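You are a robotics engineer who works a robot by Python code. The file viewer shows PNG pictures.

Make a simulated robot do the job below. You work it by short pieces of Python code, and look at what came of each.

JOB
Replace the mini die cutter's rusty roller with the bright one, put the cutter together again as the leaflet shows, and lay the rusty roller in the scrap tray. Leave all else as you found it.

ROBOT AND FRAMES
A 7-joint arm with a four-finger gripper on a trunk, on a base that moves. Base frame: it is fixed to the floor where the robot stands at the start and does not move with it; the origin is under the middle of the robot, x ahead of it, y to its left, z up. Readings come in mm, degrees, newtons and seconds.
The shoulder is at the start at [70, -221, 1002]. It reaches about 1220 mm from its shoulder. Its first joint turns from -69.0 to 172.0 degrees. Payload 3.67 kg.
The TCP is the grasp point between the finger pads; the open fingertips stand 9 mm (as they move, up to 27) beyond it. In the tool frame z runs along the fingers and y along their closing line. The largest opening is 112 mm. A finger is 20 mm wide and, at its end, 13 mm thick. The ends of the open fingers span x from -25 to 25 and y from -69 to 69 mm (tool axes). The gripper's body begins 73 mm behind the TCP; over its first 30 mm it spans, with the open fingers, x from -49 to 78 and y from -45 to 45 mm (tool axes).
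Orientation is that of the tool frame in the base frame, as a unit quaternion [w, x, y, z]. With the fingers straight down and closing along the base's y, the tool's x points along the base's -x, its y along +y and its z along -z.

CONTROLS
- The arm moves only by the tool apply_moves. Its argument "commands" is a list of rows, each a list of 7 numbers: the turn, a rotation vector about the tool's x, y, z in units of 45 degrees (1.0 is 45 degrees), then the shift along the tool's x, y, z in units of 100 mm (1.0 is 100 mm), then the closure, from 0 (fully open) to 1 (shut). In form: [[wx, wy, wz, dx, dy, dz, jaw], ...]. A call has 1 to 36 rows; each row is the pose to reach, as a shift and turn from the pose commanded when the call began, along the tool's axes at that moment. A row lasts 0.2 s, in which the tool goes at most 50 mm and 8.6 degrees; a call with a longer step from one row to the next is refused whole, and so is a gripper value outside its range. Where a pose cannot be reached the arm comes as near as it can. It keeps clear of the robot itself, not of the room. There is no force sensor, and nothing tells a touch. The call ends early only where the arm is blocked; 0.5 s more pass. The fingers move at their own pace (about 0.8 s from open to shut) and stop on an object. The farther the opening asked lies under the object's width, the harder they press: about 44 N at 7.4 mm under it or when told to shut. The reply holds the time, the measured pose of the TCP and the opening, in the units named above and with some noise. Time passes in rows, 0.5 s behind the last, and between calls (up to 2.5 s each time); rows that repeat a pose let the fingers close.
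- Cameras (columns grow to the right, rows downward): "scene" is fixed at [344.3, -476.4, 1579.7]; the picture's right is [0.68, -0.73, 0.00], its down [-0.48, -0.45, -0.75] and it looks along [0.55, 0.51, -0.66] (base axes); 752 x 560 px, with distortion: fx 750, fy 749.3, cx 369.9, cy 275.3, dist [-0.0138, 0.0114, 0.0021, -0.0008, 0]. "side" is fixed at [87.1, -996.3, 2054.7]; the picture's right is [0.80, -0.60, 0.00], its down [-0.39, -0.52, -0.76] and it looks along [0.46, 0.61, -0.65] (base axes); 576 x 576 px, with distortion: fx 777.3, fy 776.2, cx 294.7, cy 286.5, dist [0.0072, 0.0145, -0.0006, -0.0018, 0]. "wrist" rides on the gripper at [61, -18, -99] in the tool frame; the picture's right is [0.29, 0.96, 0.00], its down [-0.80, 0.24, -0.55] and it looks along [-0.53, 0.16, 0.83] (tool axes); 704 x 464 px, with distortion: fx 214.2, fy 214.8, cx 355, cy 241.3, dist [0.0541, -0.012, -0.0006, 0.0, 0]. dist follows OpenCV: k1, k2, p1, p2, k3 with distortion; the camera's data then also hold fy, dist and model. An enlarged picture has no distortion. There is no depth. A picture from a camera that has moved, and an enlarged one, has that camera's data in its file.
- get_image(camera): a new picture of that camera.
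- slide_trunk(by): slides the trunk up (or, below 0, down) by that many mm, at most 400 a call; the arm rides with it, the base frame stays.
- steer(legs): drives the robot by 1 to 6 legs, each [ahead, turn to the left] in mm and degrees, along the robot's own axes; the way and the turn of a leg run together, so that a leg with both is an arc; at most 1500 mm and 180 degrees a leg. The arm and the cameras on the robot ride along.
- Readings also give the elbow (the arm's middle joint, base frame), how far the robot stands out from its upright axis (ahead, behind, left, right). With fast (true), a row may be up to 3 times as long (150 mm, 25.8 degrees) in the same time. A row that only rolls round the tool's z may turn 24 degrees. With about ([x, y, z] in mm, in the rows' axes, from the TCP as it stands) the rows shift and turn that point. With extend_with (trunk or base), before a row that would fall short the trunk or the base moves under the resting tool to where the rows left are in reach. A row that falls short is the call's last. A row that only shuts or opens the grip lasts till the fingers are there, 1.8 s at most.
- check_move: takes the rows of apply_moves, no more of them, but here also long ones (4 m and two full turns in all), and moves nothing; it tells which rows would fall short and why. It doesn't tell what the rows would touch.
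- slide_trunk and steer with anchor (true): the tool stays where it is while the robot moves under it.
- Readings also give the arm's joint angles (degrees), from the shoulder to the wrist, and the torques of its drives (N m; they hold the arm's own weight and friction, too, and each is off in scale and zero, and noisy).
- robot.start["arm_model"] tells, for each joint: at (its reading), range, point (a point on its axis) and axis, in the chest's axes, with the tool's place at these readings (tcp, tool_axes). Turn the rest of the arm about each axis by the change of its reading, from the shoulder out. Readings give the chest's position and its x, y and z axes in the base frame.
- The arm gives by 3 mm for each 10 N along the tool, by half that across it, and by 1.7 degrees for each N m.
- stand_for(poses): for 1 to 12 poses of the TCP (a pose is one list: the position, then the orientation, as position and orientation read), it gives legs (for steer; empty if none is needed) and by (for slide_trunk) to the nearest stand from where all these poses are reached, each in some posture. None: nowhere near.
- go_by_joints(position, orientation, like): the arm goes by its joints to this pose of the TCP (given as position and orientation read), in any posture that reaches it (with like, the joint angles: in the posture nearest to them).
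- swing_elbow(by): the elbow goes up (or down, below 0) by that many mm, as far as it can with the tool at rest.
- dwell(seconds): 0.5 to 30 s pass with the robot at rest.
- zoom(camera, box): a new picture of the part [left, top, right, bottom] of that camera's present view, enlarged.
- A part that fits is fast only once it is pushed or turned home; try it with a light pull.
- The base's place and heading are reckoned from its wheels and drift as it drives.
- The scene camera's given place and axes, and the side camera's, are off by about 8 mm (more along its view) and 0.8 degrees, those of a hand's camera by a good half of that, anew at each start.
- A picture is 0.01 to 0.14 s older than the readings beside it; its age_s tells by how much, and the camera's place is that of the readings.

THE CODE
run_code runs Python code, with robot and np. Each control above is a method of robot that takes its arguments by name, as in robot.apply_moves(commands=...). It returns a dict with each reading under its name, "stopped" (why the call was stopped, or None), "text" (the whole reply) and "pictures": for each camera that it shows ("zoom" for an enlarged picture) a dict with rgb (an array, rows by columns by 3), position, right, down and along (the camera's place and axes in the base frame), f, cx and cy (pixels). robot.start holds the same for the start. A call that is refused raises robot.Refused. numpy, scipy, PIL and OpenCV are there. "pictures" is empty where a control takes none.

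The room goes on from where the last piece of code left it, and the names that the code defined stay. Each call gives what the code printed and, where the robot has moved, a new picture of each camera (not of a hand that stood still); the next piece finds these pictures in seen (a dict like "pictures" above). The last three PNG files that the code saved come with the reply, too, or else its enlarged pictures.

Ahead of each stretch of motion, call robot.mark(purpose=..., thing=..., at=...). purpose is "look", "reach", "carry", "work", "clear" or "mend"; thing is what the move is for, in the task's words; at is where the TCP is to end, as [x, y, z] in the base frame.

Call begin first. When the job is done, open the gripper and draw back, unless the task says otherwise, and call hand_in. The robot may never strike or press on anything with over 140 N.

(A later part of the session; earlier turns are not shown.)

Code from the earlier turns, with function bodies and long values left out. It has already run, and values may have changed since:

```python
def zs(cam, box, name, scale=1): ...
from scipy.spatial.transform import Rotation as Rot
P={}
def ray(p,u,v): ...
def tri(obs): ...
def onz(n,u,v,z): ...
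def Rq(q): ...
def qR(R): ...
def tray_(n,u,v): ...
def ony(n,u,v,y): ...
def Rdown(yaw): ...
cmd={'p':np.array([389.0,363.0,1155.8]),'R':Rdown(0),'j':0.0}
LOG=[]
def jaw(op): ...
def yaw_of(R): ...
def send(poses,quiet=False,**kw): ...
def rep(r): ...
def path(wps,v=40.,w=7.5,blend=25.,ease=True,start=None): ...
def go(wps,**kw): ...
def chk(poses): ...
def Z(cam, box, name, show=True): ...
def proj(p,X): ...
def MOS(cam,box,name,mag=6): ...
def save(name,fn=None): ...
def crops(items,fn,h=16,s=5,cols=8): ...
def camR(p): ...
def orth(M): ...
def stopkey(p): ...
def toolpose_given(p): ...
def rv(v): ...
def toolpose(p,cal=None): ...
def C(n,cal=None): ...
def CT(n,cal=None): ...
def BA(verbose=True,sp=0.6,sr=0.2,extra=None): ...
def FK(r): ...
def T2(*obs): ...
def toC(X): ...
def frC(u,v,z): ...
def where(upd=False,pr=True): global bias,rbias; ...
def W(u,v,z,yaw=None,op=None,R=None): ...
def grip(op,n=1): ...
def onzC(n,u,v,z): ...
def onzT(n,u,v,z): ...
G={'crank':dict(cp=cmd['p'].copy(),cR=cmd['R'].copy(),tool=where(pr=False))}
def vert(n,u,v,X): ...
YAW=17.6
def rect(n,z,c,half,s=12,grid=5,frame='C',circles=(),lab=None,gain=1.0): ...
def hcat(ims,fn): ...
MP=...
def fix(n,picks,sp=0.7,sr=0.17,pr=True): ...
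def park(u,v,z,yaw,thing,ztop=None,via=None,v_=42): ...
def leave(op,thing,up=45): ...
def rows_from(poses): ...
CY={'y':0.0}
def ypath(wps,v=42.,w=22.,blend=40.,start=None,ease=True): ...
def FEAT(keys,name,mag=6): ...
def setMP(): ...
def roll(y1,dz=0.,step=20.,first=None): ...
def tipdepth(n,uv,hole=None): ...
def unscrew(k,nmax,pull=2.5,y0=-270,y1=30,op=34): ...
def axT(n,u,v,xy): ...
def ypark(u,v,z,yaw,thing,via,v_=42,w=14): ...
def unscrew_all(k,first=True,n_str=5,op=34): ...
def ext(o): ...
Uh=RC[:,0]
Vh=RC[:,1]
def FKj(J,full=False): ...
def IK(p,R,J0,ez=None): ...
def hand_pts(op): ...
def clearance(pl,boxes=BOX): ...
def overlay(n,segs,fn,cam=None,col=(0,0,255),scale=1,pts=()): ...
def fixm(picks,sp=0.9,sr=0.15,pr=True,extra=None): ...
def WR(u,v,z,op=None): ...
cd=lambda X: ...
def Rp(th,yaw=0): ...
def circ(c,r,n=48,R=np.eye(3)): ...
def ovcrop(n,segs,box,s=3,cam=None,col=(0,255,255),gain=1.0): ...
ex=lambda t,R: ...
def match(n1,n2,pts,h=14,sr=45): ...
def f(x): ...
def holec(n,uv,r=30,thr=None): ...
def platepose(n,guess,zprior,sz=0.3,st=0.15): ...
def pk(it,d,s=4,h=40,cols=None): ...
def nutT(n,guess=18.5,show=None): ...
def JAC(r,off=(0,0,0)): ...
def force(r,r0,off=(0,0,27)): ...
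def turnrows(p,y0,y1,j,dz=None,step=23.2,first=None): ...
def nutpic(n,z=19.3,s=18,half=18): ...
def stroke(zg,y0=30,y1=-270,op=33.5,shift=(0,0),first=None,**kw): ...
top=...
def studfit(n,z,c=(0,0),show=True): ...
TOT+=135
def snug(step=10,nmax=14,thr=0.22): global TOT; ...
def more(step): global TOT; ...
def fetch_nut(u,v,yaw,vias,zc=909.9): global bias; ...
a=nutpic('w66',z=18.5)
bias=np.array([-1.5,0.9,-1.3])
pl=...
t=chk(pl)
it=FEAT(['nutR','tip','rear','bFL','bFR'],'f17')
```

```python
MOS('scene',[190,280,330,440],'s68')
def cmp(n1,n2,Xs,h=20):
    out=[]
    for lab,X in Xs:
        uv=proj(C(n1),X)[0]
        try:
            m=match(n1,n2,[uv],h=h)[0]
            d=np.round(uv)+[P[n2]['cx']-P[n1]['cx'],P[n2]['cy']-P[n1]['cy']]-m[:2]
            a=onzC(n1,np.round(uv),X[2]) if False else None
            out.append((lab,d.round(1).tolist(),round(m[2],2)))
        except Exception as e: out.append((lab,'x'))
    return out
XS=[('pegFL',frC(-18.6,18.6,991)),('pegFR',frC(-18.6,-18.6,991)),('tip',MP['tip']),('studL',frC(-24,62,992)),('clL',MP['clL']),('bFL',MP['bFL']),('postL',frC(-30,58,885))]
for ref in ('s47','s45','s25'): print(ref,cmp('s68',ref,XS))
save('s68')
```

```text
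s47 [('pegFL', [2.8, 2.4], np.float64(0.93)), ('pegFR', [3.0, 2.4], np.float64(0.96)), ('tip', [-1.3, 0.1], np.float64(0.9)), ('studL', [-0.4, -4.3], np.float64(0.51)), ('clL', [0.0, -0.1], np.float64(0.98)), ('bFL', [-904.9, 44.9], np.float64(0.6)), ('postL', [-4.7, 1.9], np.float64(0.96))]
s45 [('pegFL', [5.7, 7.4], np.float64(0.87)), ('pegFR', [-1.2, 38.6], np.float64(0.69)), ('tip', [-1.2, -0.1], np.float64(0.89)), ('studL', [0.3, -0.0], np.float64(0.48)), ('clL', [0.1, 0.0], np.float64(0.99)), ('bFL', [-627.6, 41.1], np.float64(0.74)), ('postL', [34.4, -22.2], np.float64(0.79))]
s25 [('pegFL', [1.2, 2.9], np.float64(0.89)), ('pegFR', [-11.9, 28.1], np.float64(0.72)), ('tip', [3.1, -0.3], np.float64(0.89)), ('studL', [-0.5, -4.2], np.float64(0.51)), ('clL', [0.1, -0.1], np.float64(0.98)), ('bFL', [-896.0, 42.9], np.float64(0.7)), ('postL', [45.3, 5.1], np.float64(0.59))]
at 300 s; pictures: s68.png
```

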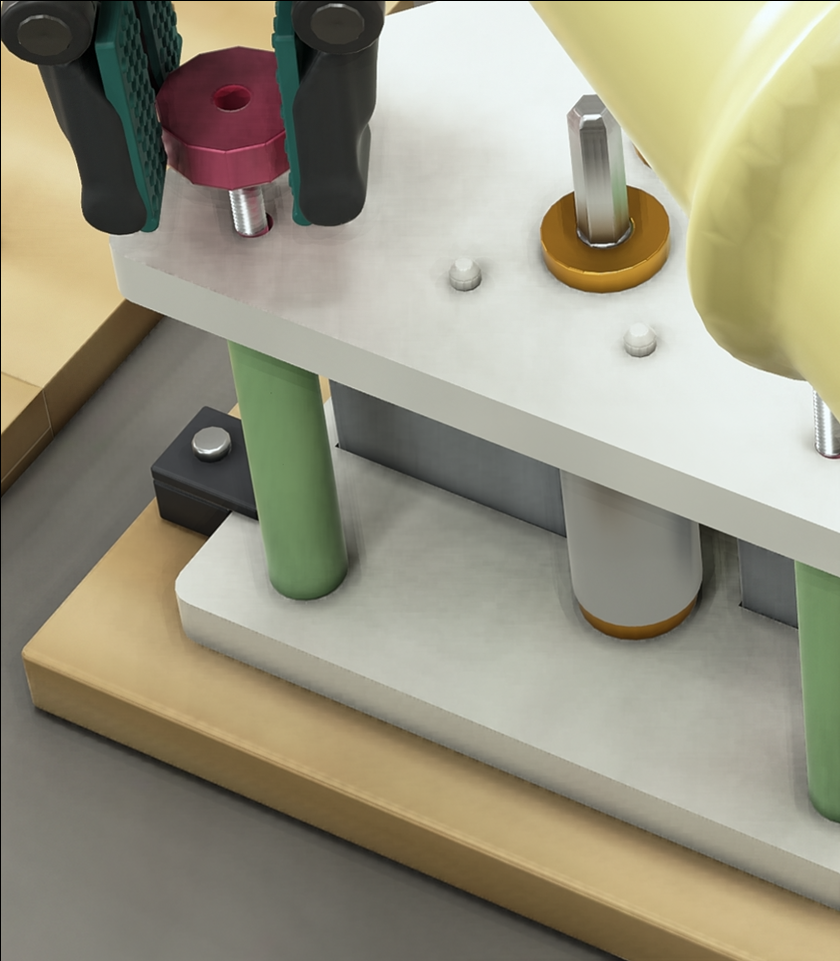

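```python
def nutfix(picks,sc,stud,zn):
    """wrist picks + the nut's bore centre as seen (rectified at height sc[3]) by the scene camera"""
    uv=proj(C(sc[0]),frC(sc[1],sc[2],sc[3]))[0]
    ex=lambda t,R:(proj(C(sc[0]),t+R@np.array([0,0,zn]))[0]-uv)/1.2
    t,R=fixm(picks,extra=ex); N=toC(t+R@np.array([0,0,zn])); print('nut top',N,'offset',N[:2]-stud); return N
N=nutfix(pk(it,{'tip':(547,150,4),'rear':(950,160,4),'nutR':(178,158,3),'bFL':(1342,175,3)},s=3,h=64),('s67',-24.6,60.9,1020),(-24,62),18.6)
```

```text
fix corr [ 0.    0.84  0.36 -0.03 -0.05 -0.03] res [-0.2 -0.5  1.4  0.9  0.   0.6 -0.1  0.4 -0.5 -0.2] 
   tool C [ -24.24   61.28 1038.18] rot dev C [0.17 0.04 0.16] dev [-1.51  0.14 -1.62]
nut top [ -24.25   61.33 1019.58] offset [-0.25 -0.67]
at 300 s; pictures: none, as the robot has not moved
```

```python
r0L=LOG[-1]['r']
p0=cmd['p']+0.3*Uh+0.7*Vh+[0,0,-1.5]
r=send(path([(p0,None,None)],v=2,ease=False)+path([(p0+[0,0,-15.2],None,None)],v=4,start=(p0,cmd['R'],cmd['j']),ease=False))
print(force(r,r0L))
a=nutpic('nL0',z=18.6); hcat([a,studfit('nL0',18.6)],'a.png')
```

```text
t 301.6 cmd [ 659.1    52.65 1023.1 ] yaw 47.6 | err [-0.2  -0.65  1.5 ] rot [ 0.1   0.05 -0.06] open 24.9 j 0.857
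   J [108.5, 24.6, 94.9, 101.0, 109.2, 98.7, -148.9] T [35.06, 1.06, 15.08, -8.91, 0.17, -0.55, -0.55] elbow [533.0, -404.2, 1160.7]
(array([-1.2, -0.7,  7.1]), array([ 0.3, -0.8, -0.3, -0.7,  0.1,  0.3,  1.8]))
at 302 s; pictures: scene, wrist, side, a.png
```

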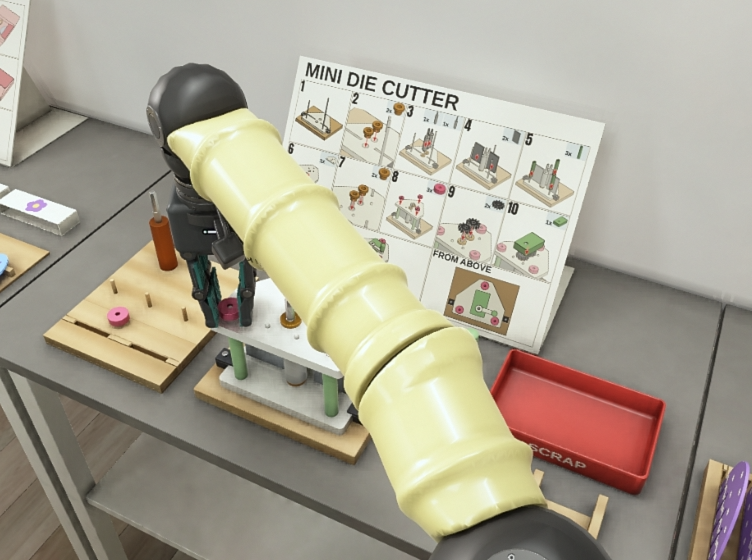

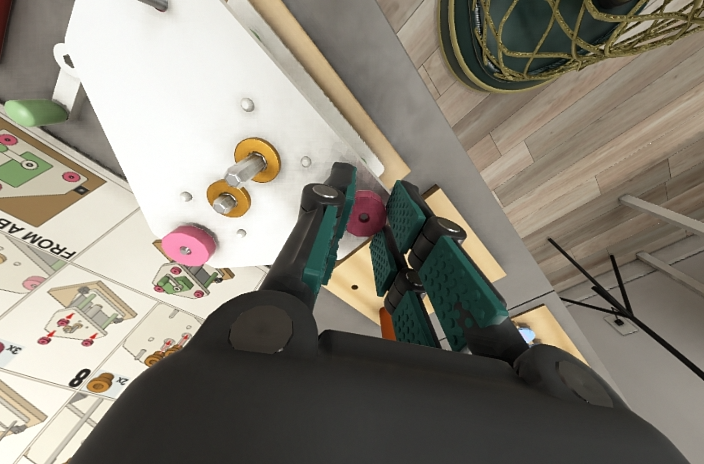

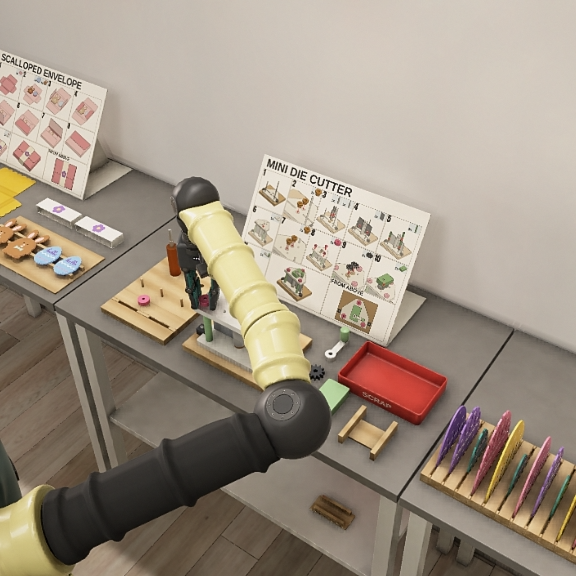

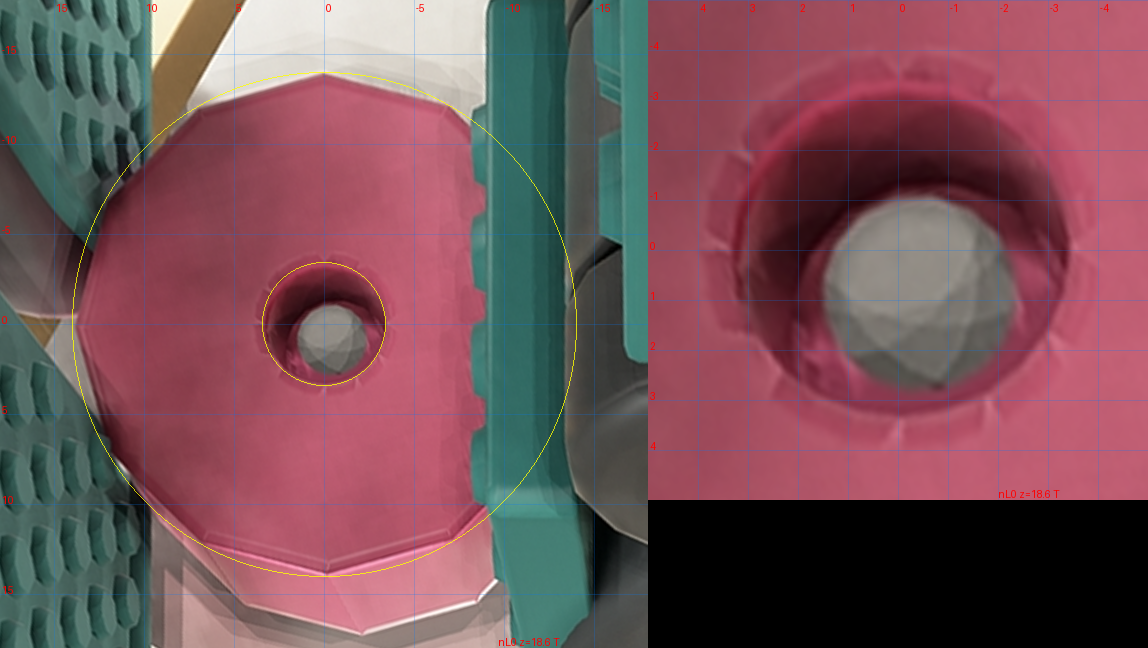

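```python
def screw4(tag,zoff,shift=(0,0)):
    global TOT,top
    pl=turnrows(cmd['p']+shift[0]*Uh+shift[1]*Vh+[0,0,0.5],30,-270,jaw(16),first=8)
    r=send(pl,quiet=True); CY['y']=-270; TOT=300; top=1003.9
    print('open',r['opening'],'T',r['joint torques'],r['stopped'])
    nutpic(tag+'1'); ims=[studfit(tag+'1',18.6)]
    for i in range(3):
        if r['stopped'] or abs(r['joint torques'][6]+0.5)>0.3 or not 22<r['opening']<27: break
        r=stroke(top+zoff); top-=0.833; TOT+=300
        print('    T',r['joint torques'])
        nutpic(f'{tag}{i+2}'); ims.append(studfit(f'{tag}{i+2}',18.6))
    hcat(ims,'b.png')
robot.mark(purpose='work',thing='nut',at=[float(x) for x in frC(-24,62,1019.6)])
screw4('nL',19.9)
```

```text
open 24.6 T [29.77, 4.59, 8.1, -16.33, -0.07, 0.06, -0.48] None
t 311.5 open 24.4 T7 -0.47 ez -0.19 dz -2.0 stopped None J [142.9, 14.3, 51.0, 101.1, 140.6, 68.1, 130.4]
    T [31.69, 4.42, 9.69, -19.67, -0.33, -0.87, -0.47]
t 318.4 open 24.4 T7 -0.54 ez -0.19 dz -0.8 stopped None J [142.2, 14.9, 52.1, 101.3, 139.2, 68.5, 131.3]
    T [32.47, 5.21, 9.83, -17.51, -0.24, -0.09, -0.54]
t 325.3 open 24.8 T7 -0.49 ez -0.35 dz -1.1 stopped None J [141.8, 15.1, 52.4, 101.3, 138.8, 68.9, 132.0]
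    T [31.99, 5.6, 9.17, -17.51, -0.13, 0.29, -0.49]
at 325 s; pictures: scene, wrist, side, b.png
```

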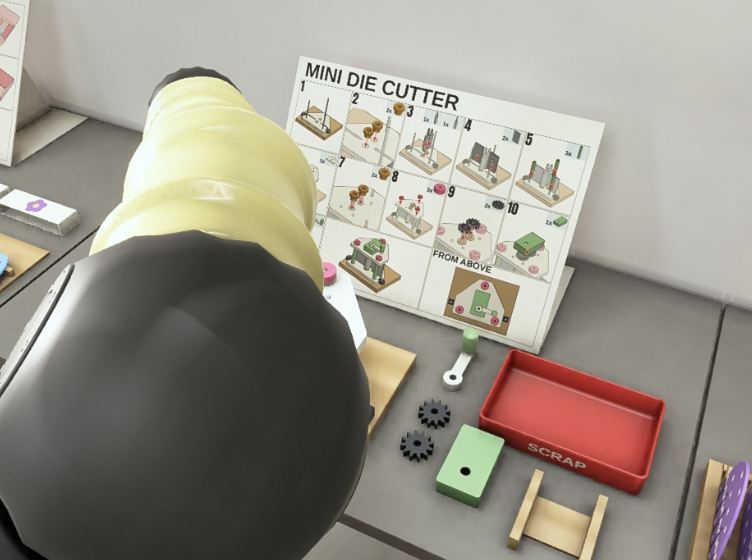

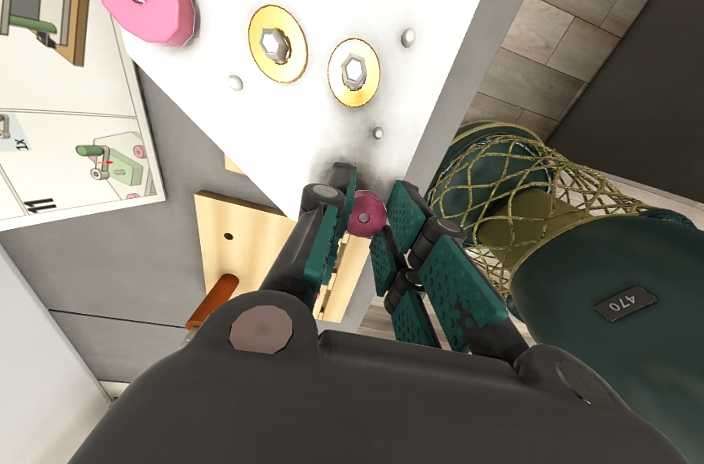

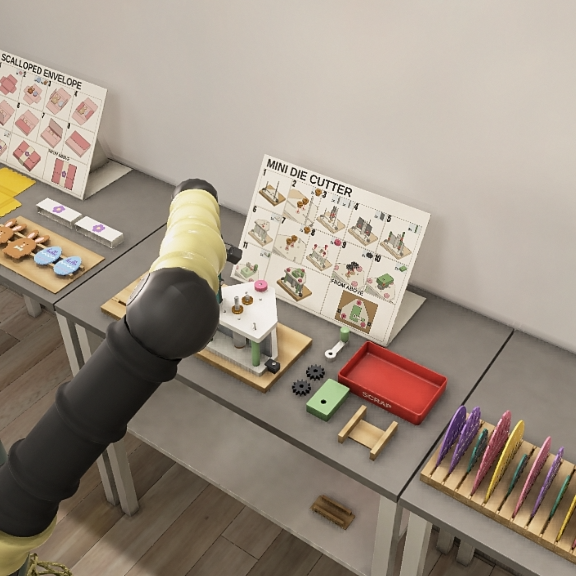

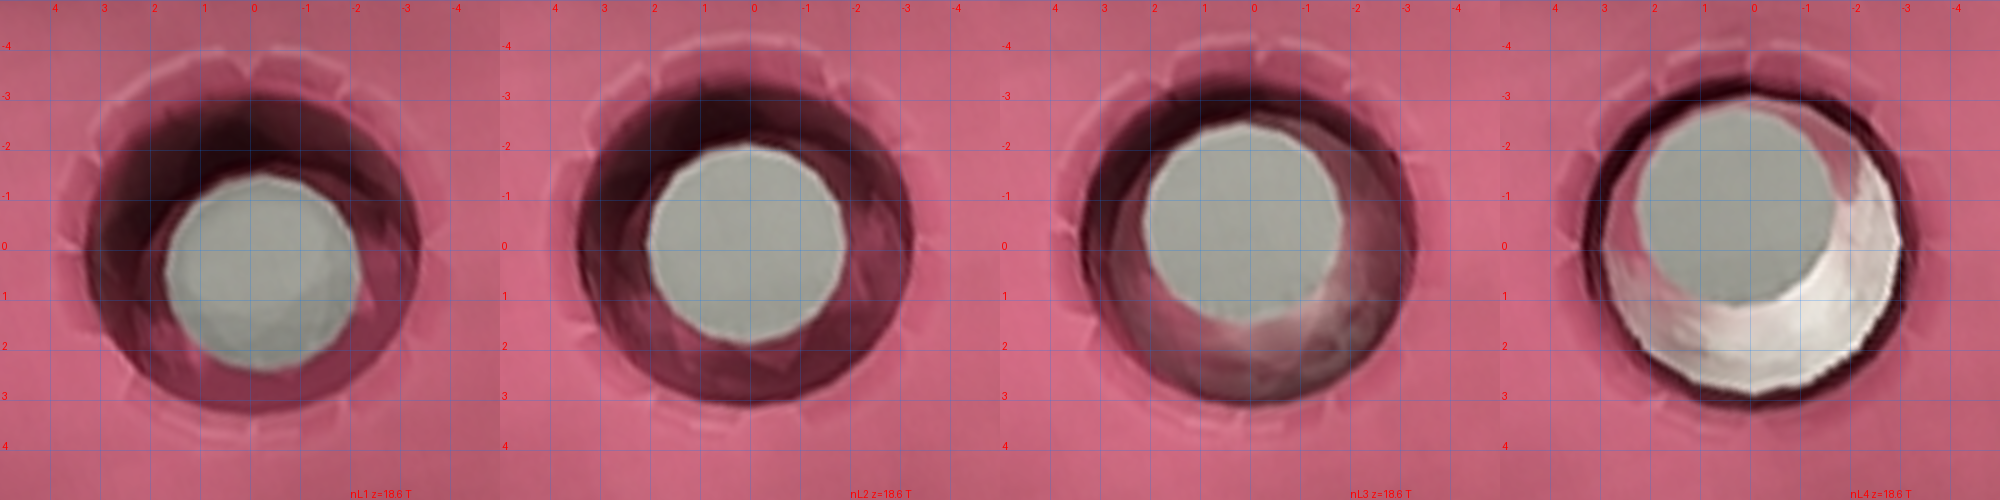

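```python
def finish(tag,zoff):
    global TOT
    r=stroke(top+zoff,y0=30,y1=-220); TOT+=250
    print(TOT,'T7 %.2f'%(r['joint torques'][6]+0.51))
    for st in (18,8,8,8,8):
        if r['joint torques'][6]+0.51>0.36 or r['stopped'] or r['opening']>26.6: break
        r=more(st)
    a=nutpic(tag,z=18.6); hcat([a,studfit(tag,18.6)],'a.png')
finish('nL5',19.9)
```

```text
t 331.8 open 24.1 T7 -0.4 ez 0.14 dz -1.2 stopped None J [133.8, 19.9, 62.8, 101.3, 129.4, 75.7, 88.5]
1450 T7 0.11
1468 y -238 T7 0.30 ez 0.52 open 24.1 None [34.77, 4.06, 13.26, -16.82, 0.24, -0.23, -0.21]
1476 y -246 T7 0.45 ez 0.60 open 23.8 None [34.68, 5.45, 13.01, -17.7, -0.05, -0.81, -0.06]
at 333 s; pictures: scene, wrist, side, a.png
```

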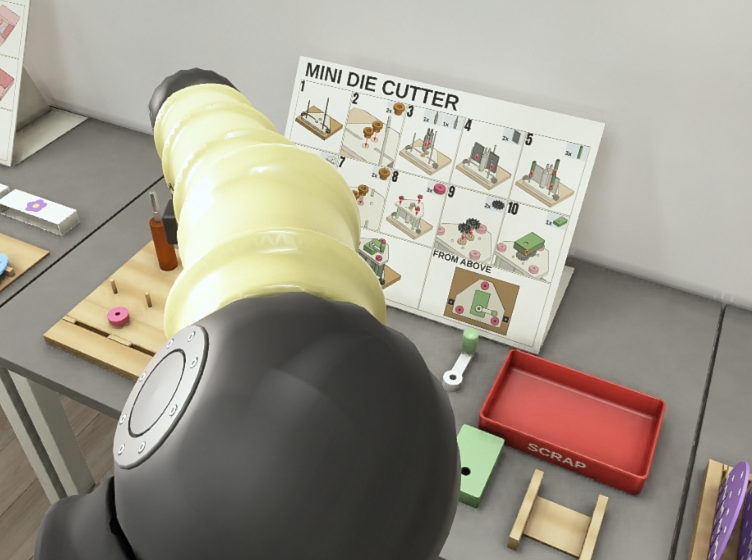

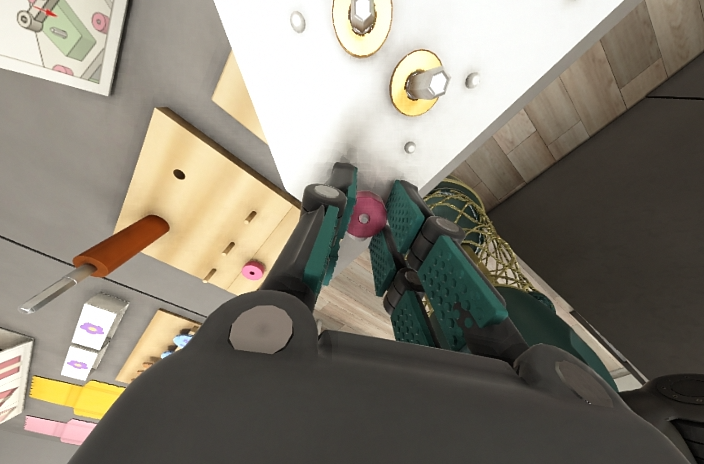

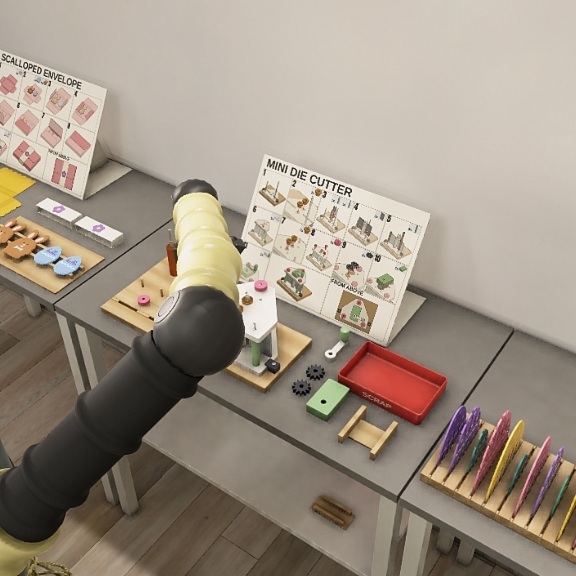

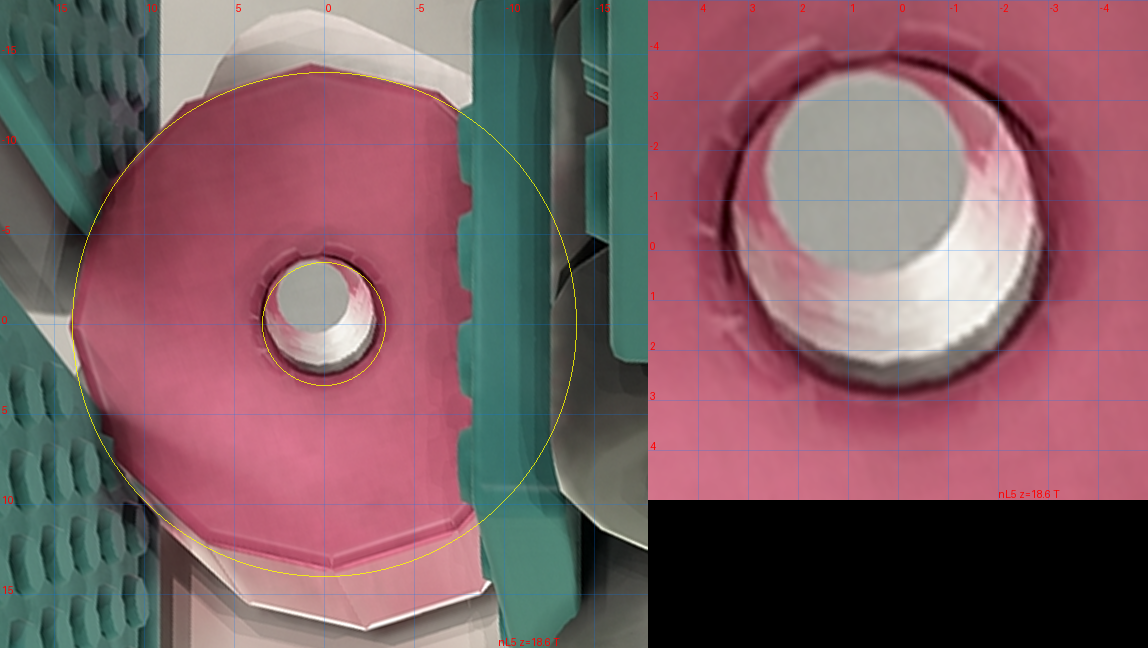

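```python
r=fetch_nut(-8.5,266.8,-87.3,[(-22,90,1056,-220,36),(-11,232,1048,-108,36)])
a=nutpic('w70',z=18.5); a.save('a.png')
```

```text
{'cutter': (17.4, 0), 'shaft': (40.6, 0), 'table': (20.8, 12), 'board': (124.4, 0), 'oldroller': (64.3, 12)}
t 337.3 cmd [611.28 252.29 909.9 ] yaw -69.7 | err [-0.38  0.41 -0.6 ] rot [-0.09  0.07  0.06] open 24.6 j 0.857
   J [110.6, 4.2, 82.2, 95.0, 110.1, 82.5, -22.3] T [37.99, 8.25, 17.81, -10.31, 0.22, -0.27, -0.52] elbow [563.8, -220.0, 1181.7]
at 337 s; pictures: scene, wrist, side, a.png
```

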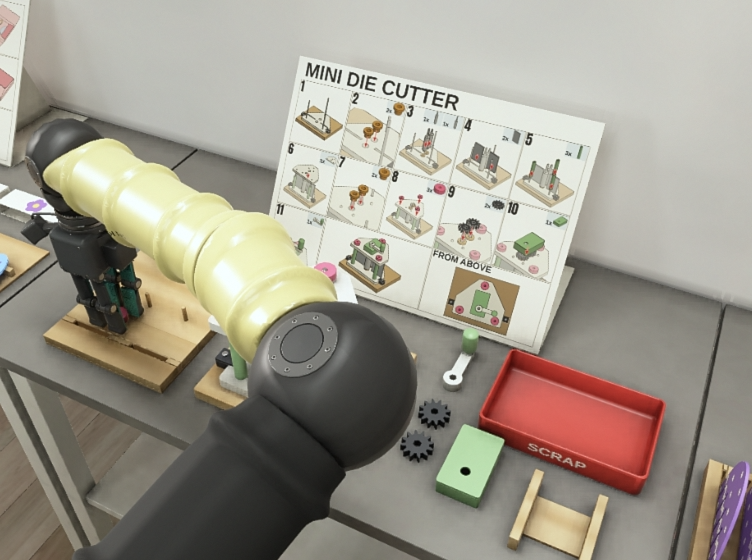

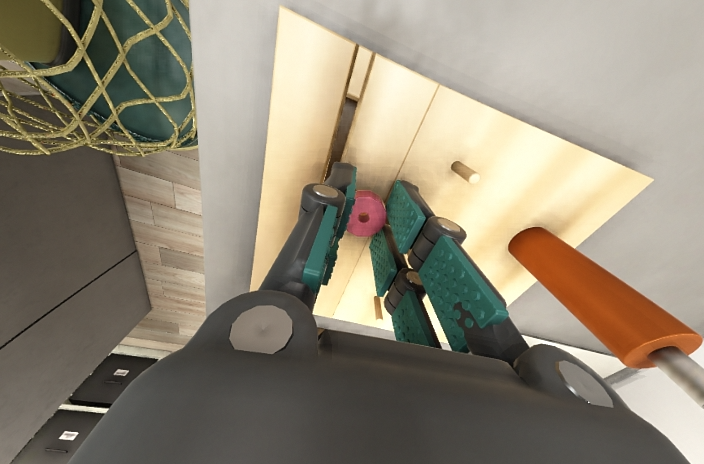

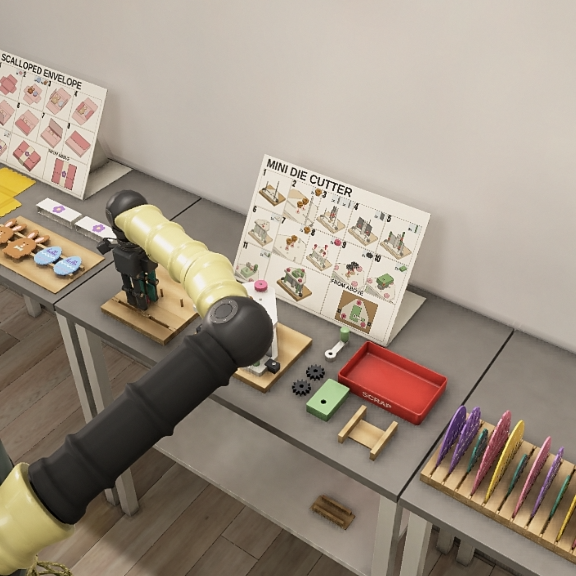

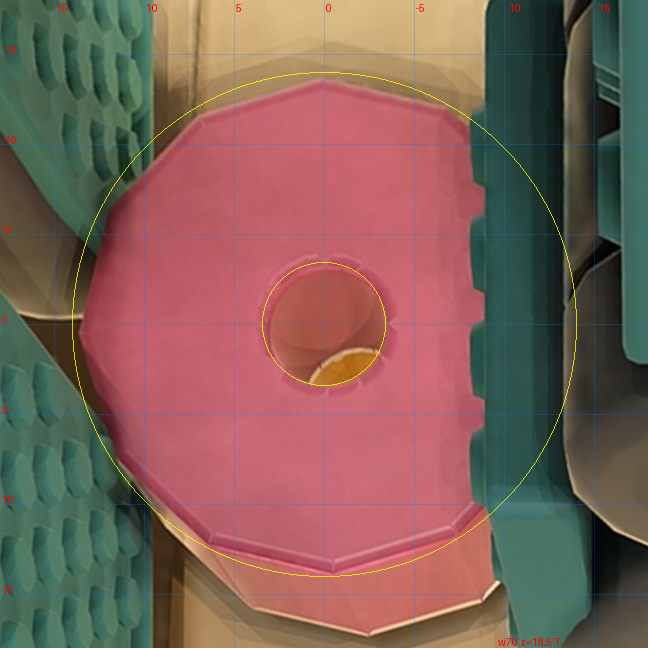

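```python
bias=np.array([-1.5,0.4,-1.5])
pl=ypath([(-8.5,266.8,950,-87.3,None),(-20,190,1045,-55,None),(-30,20,1066,12,None),(-24,-52,1060,28,None),(-24,-62,1053,30,None),(-24,-62,1038.7,30,None)],v=42,w=16,blend=35)
print(clearance(pl)); t=chk(pl); print(t); assert 'every row' in t
robot.mark(purpose='carry',thing='nut',at=[float(x) for x in frC(-24,-62,1023)])
r=send(pl,fast=True); CY['y']=30
it=FEAT(['nutL','nutB','tip','bFL','bFR'],'f18')
crops(it,'a.png',h=64,s=3,cols=5)
MOS('scene',[290,305,365,375],'s71')
rect('s71',1020,(-24,-62),18,s=20,grid=2,circles=[(-24,-62,14),(-24,-62,3.4)]).save('b.png'); save('s71')
```

```text
{'cutter': (7.7, 11), 'shaft': (11.6, 9), 'table': (43.4, 0), 'board': (114.7, 2), 'oldroller': (64.5, 0)}
every row is in reach
t 340.1 cmd [ 696.52  -65.8  1040.2 ] yaw 47.6 | err [-2.82  0.   -1.8 ] rot [-0.15  0.06  0.05] open 24.4 j 0.857
   J [109.7, 34.7, 93.6, 100.9, 109.0, 101.3, -159.1] T [38.6, -1.67, 17.74, -9.39, 0.26, -0.1, -0.52] elbow [491.7, -487.3, 1155.0]
at 340 s; pictures: scene, wrist, side, a.png, b.png, s71.png
```

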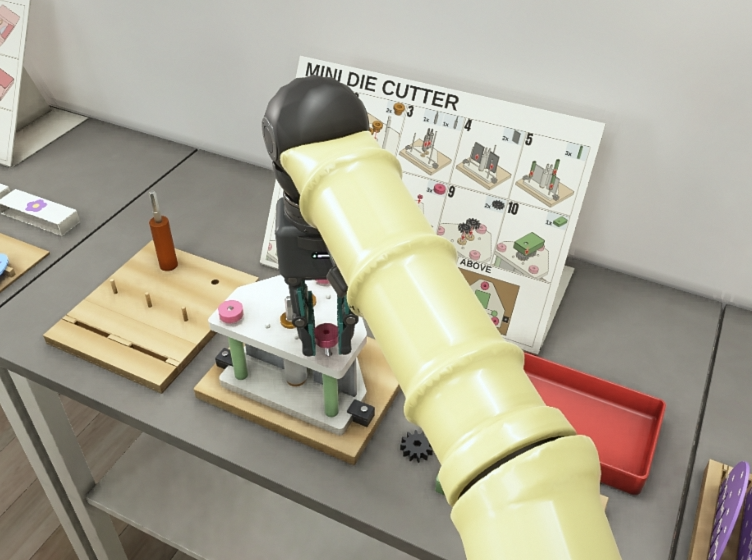

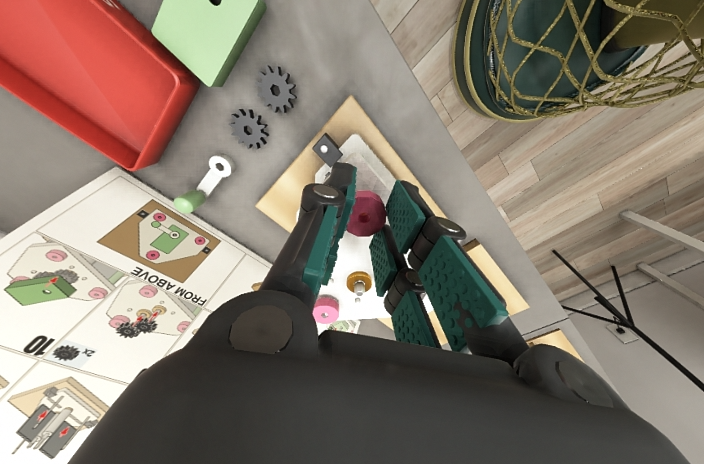

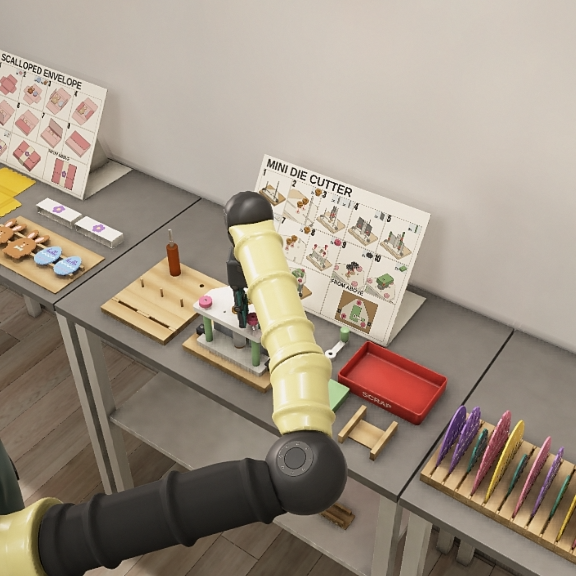

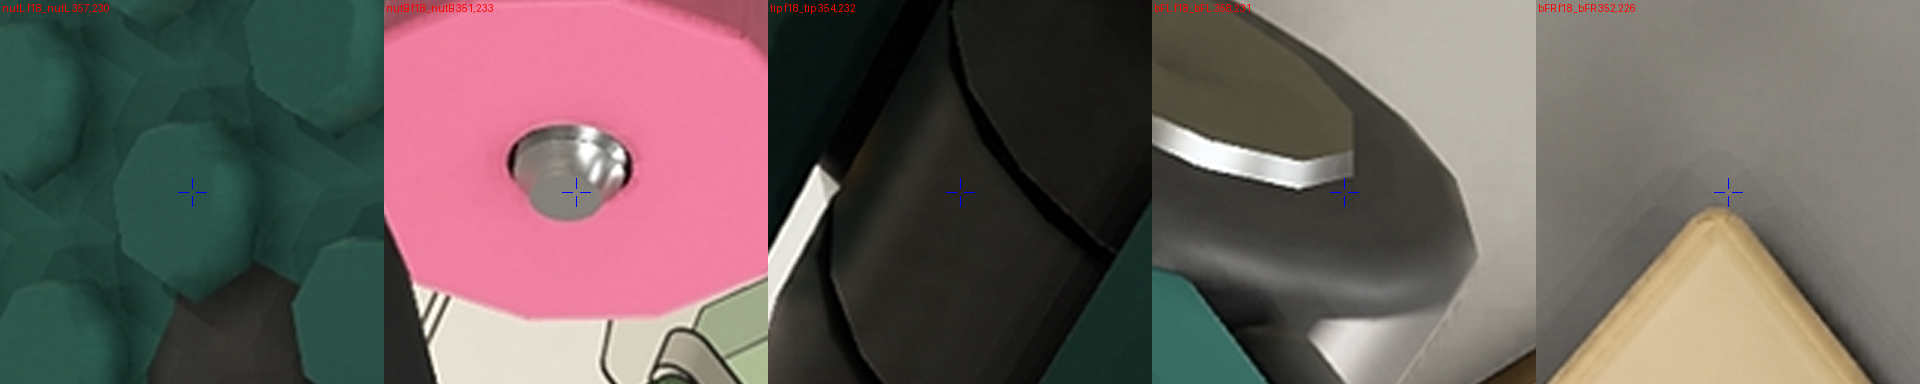

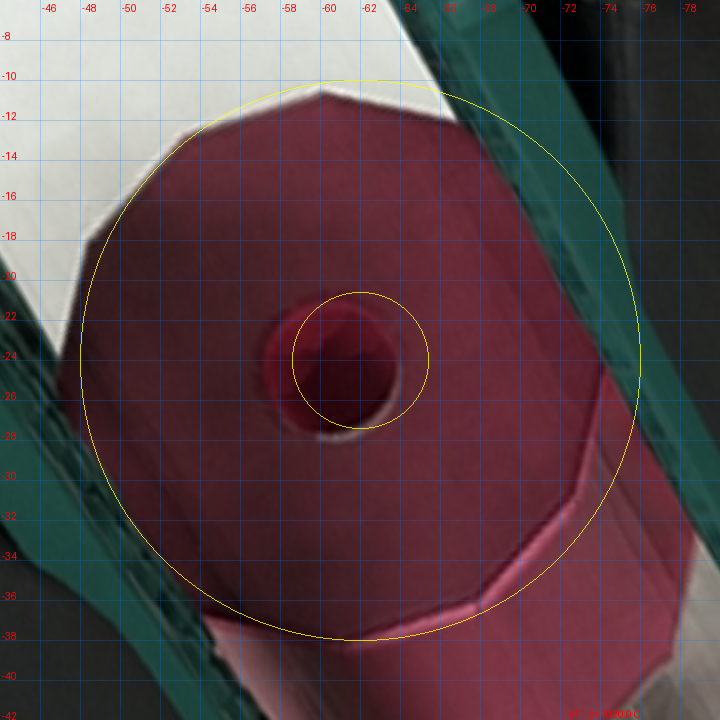

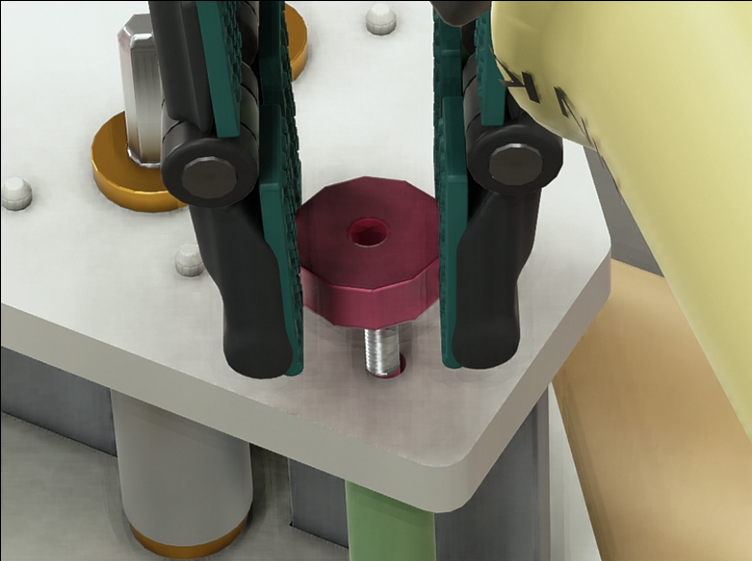

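```python
N=nutfix(pk(it,{'nutB':(566,196),'bFR':(1720,212,3)},s=3,h=64),('s71',-24.4,-60.5,1020),(-24,-62),18.9)
```

```text
fix corr [-0.82 -0.5   0.17  0.02 -0.02  0.03] res [ 0.1  0.3  0.  -0.3 -0.  -0.4] 
   tool C [ -24.48  -60.54 1039.19] rot dev C [-0.12  0.21  0.21] dev [-2.4   1.64 -1.01]
nut top [ -24.55  -60.58 1020.29] offset [-0.55  1.42]
at 340 s; pictures: none, as the robot has not moved
```

```python
r0R=LOG[-1]['r']
p0=cmd['p']+0.5*Uh-1.3*Vh+[0,0,-1.5]
r=send(path([(p0,None,None)],v=2.5,ease=False)+path([(p0+[0,0,-15.8],None,None)],v=3.3,start=(p0,cmd['R'],cmd['j']),ease=False))
print(force(r,r0R))
a=nutpic('nR0',z=18.9); hcat([a,studfit('nR0',18.9)],'a.png')
```

```text
t 341.6 cmd [ 697.39  -66.89 1022.9 ] yaw 47.6 | err [-1.79 -0.21  1.5 ] rot [0.1  0.05 0.05] open 24.4 j 0.857
   J [108.9, 35.2, 93.0, 101.6, 108.2, 100.3, -159.1] T [34.88, 0.5, 14.83, -8.99, -0.45, 0.12, -0.48] elbow [491.7, -490.5, 1148.7]
(array([-1.5,  2.6,  5.6]), array([ 0.5, -2.3, -0.8, -2.1,  0.3,  0.7, -0.8]))
at 342 s; pictures: scene, wrist, side, a.png
```

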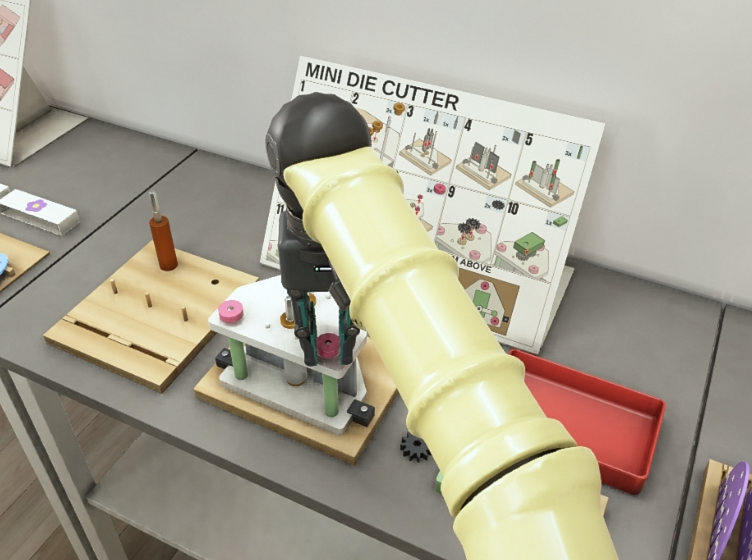

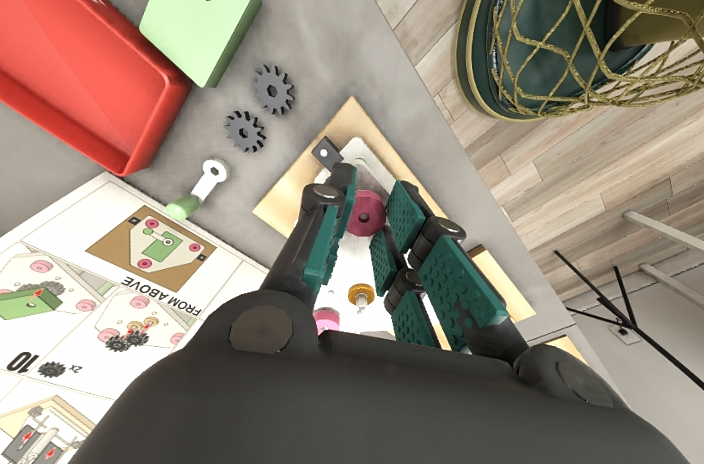

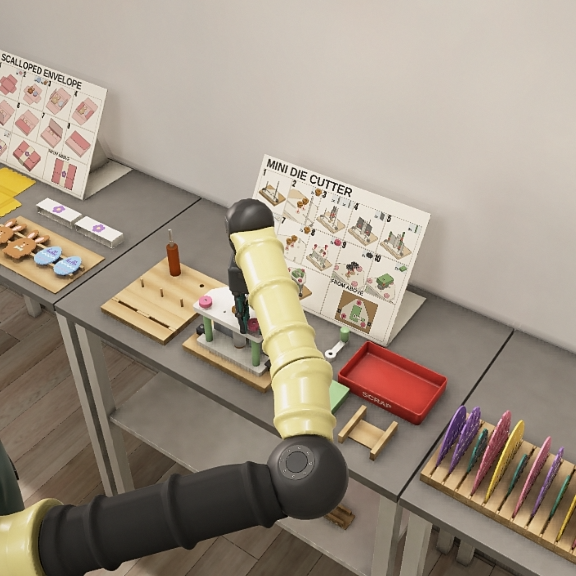

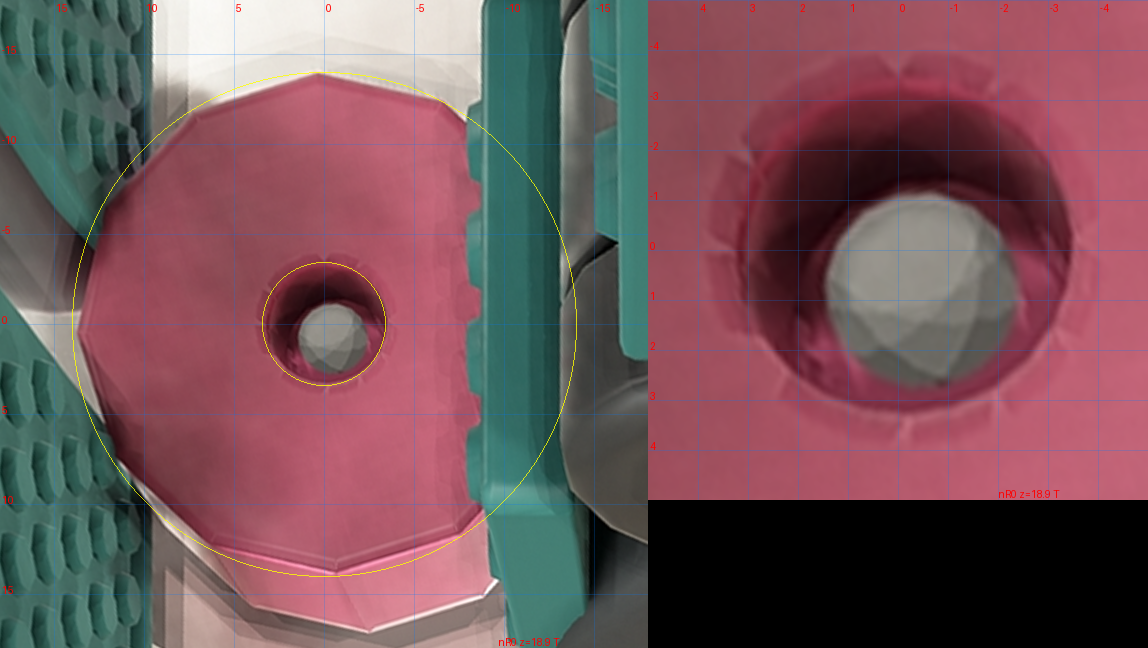

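```python
robot.mark(purpose='work',thing='nut',at=[float(x) for x in frC(-24,-62,1019.6)])
screw4('nR',19.7,shift=(-0.3,0.6))
```

```text
open 24.4 T [30.11, -3.94, 10.88, -13.88, 0.02, 0.11, -0.49] None
t 351.5 open 23.7 T7 -0.53 ez -0.10 dz -0.9 stopped None J [137.5, 28.0, 54.5, 101.8, 129.4, 75.8, 128.0]
    T [33.33, -2.85, 12.11, -15.93, -0.18, 0.06, -0.53]
t 358.6 open 24.6 T7 -0.56 ez -0.19 dz -1.2 stopped None J [137.3, 28.1, 54.6, 101.9, 129.3, 75.8, 128.1]
    T [33.02, -3.17, 12.99, -16.23, 0.08, 0.17, -0.56]
t 365.5 open 24.6 T7 -0.56 ez -0.10 dz -0.7 stopped None J [136.9, 28.4, 55.2, 102.0, 128.7, 76.1, 128.5]
    T [35.17, -2.21, 13.77, -16.78, -0.3, 0.02, -0.56]
at 366 s; pictures: scene, wrist, side, b.png
```

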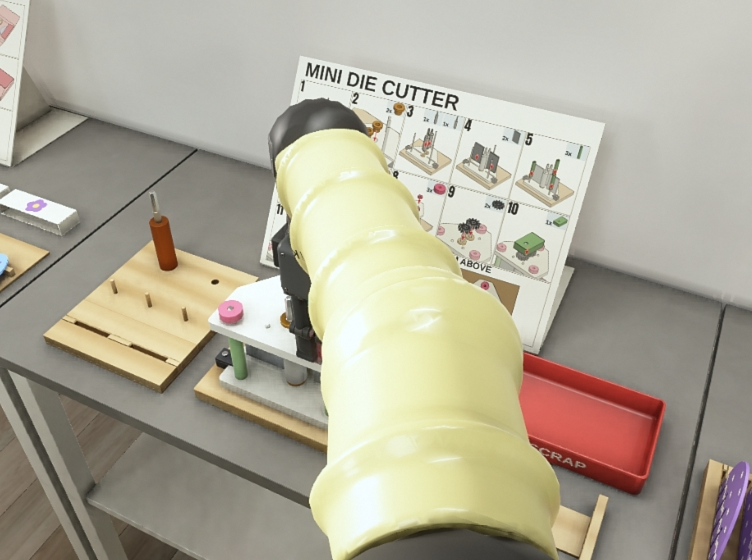

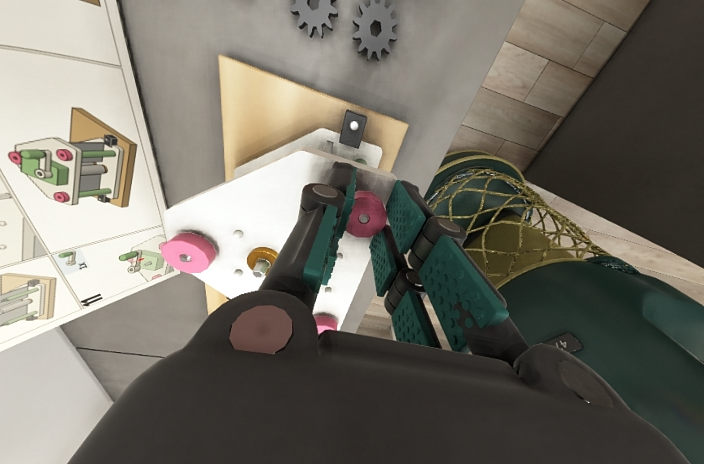

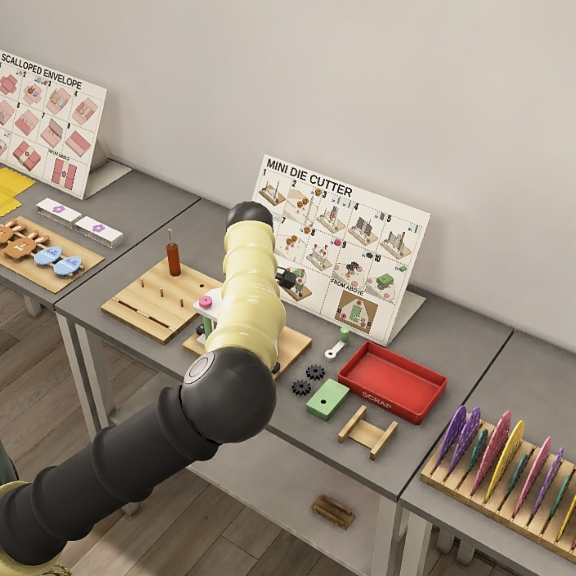

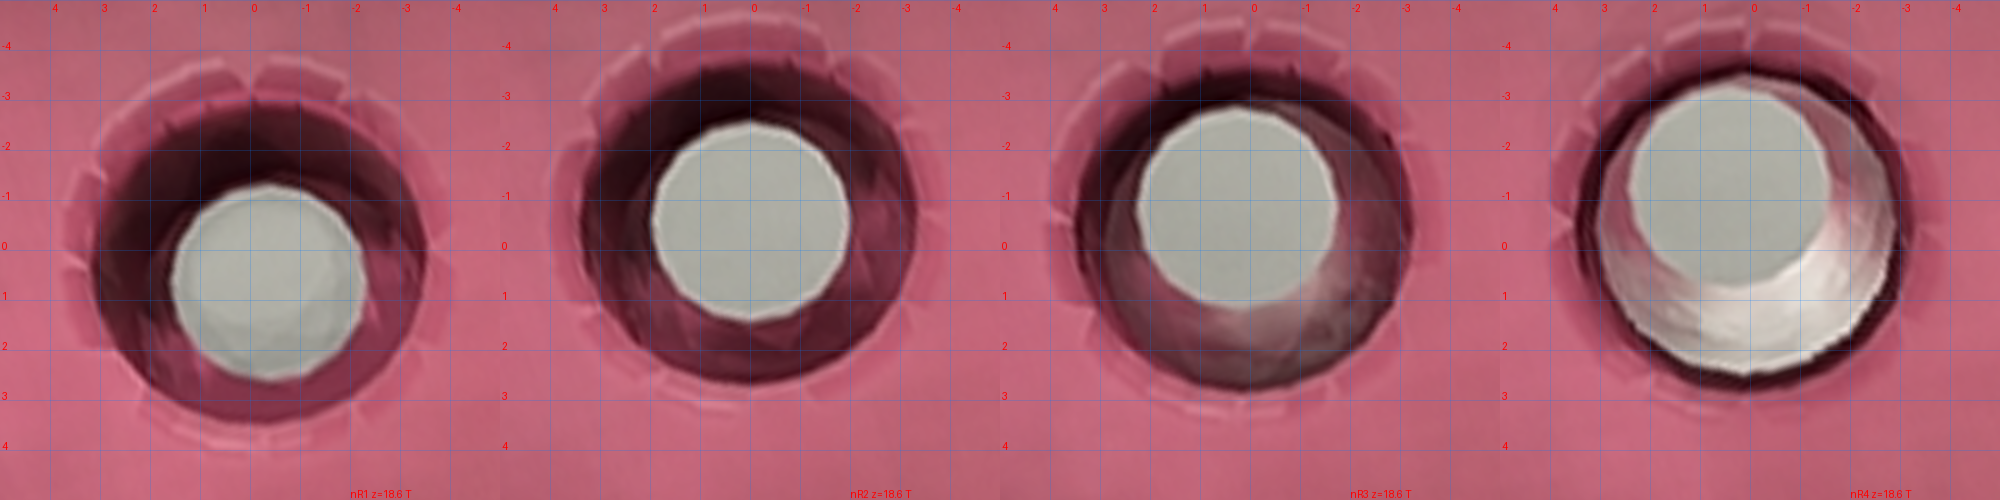

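```python
r=stroke(top+19.6,y0=30,y1=-238); TOT+=268
print(TOT,'T7 %.2f'%(r['joint torques'][6]+0.51))
for st in (7,7,7):
    if r['joint torques'][6]+0.51>0.36 or r['stopped'] or r['opening']>26.6: break
    r=more(st)
a=nutpic('nR5',z=18.6); hcat([a,studfit('nR5',18.6)],'a.png')
# gears as parked, from the scene picture taken earlier
hcat([rect('s46',870,(-8,-163),22,s=16,circles=[(-8,-163,19)]),rect('s46',870,(45,-163),22,s=16,circles=[(45,-163,19)])],'b.png')
print(G['gearF'],G['gearB'],toC(G['gearF']['park'][0]),toC(G['gearB']['park'][0]),toC(G['gearF']['cp']),toC(G['gearB']['cp']))
for n in P:
    if n[0]=='w' and 'cp' in P[n] and len(n)<4 and int(n[1:])<23: print(n,toC(P[n]['cp']).round(0),round(yaw_of(P[n]['cR'])-YAW),P[n]['open'])
```

```text
t 372.3 open 24.2 T7 -0.15 ez 0.27 dz -0.3 stopped None J [132.2, 30.8, 61.7, 101.9, 124.3, 80.3, 99.1]
1468 T7 0.36
1475 y -245 T7 0.40 ez 0.73 open 23.6 None [34.38, -3.59, 14.29, -14.95, 0.16, 0.12, -0.11]
{'cp': array([ 699.47,    0.55, 1020.6 ]), 'cR': array([[-0.95, -0.3 ,  0.  ],
       [-0.3 ,  0.95,  0.  ],
       [-0.  ,  0.  , -1.  ]]), 'park': (array([ 791.83, -140.76,  888.3 ]), array([[-0.95, -0.3 ,  0.  ],
       [-0.3 ,  0.95,  0.  ],
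       [-0.  ,  0.  , -1.  ]]))} {'cp': array([ 732.16,   10.98, 1020.6 ]), 'cR': array([[-1.  , -0.05,  0.  ],
       [-0.05,  1.  ,  0.  ],
       [-0.  ,  0.  , -1.  ]]), 'park': (array([ 741.31, -156.79,  888.3 ]), array([[-0.95, -0.3 ,  0.  ],
       [-0.3 ,  0.95,  0.  ],
       [-0.  ,  0.  , -1.  ]]))} [  45.49 -163.1   888.3 ] [  -7.51 -163.1   888.3 ] [   0.19   -0.48 1020.6 ] [  34.5    -0.42 1020.6 ]
w5 [ -56.  216. 1150.] -43 89.8
w6 [   6.   34. 1125.] -80 79.0
w7 [   6.   34. 1125.] -80 79.0
w8 [   2.   -2. 1038.] -90 21.8
w9 [   2.   -2. 1068.] -90 21.8
w10 [ 101. -164.  888.] 0 21.8
w11 [  18.   -1. 1062.] 0 64.9
w12 [  19.   -0. 1065.] 0 50.1
w13 [  45. -163.  888.] 0 34.1
w14 [  34.   -0. 1037.] -15 34.1
w15 [ -23.  -62. 1017.] 90 23.7
w16 [ -23.  -62. 1017.] 150 23.7
w17 [ -23.  -62. 1017.] 30 23.7
w18 [ -23.  -62. 1020.] 30 24.2
w19 [ -23.  -62. 1024.] 30 24.3
w20 [ -23.  -62. 1038.] 30 24.3
w21 [ -8. 266. 902.] -90 24.3
w22 [ -24.   62. 1017.] 90 34.6
at 373 s; pictures: scene, wrist, side, a.png, b.png
```

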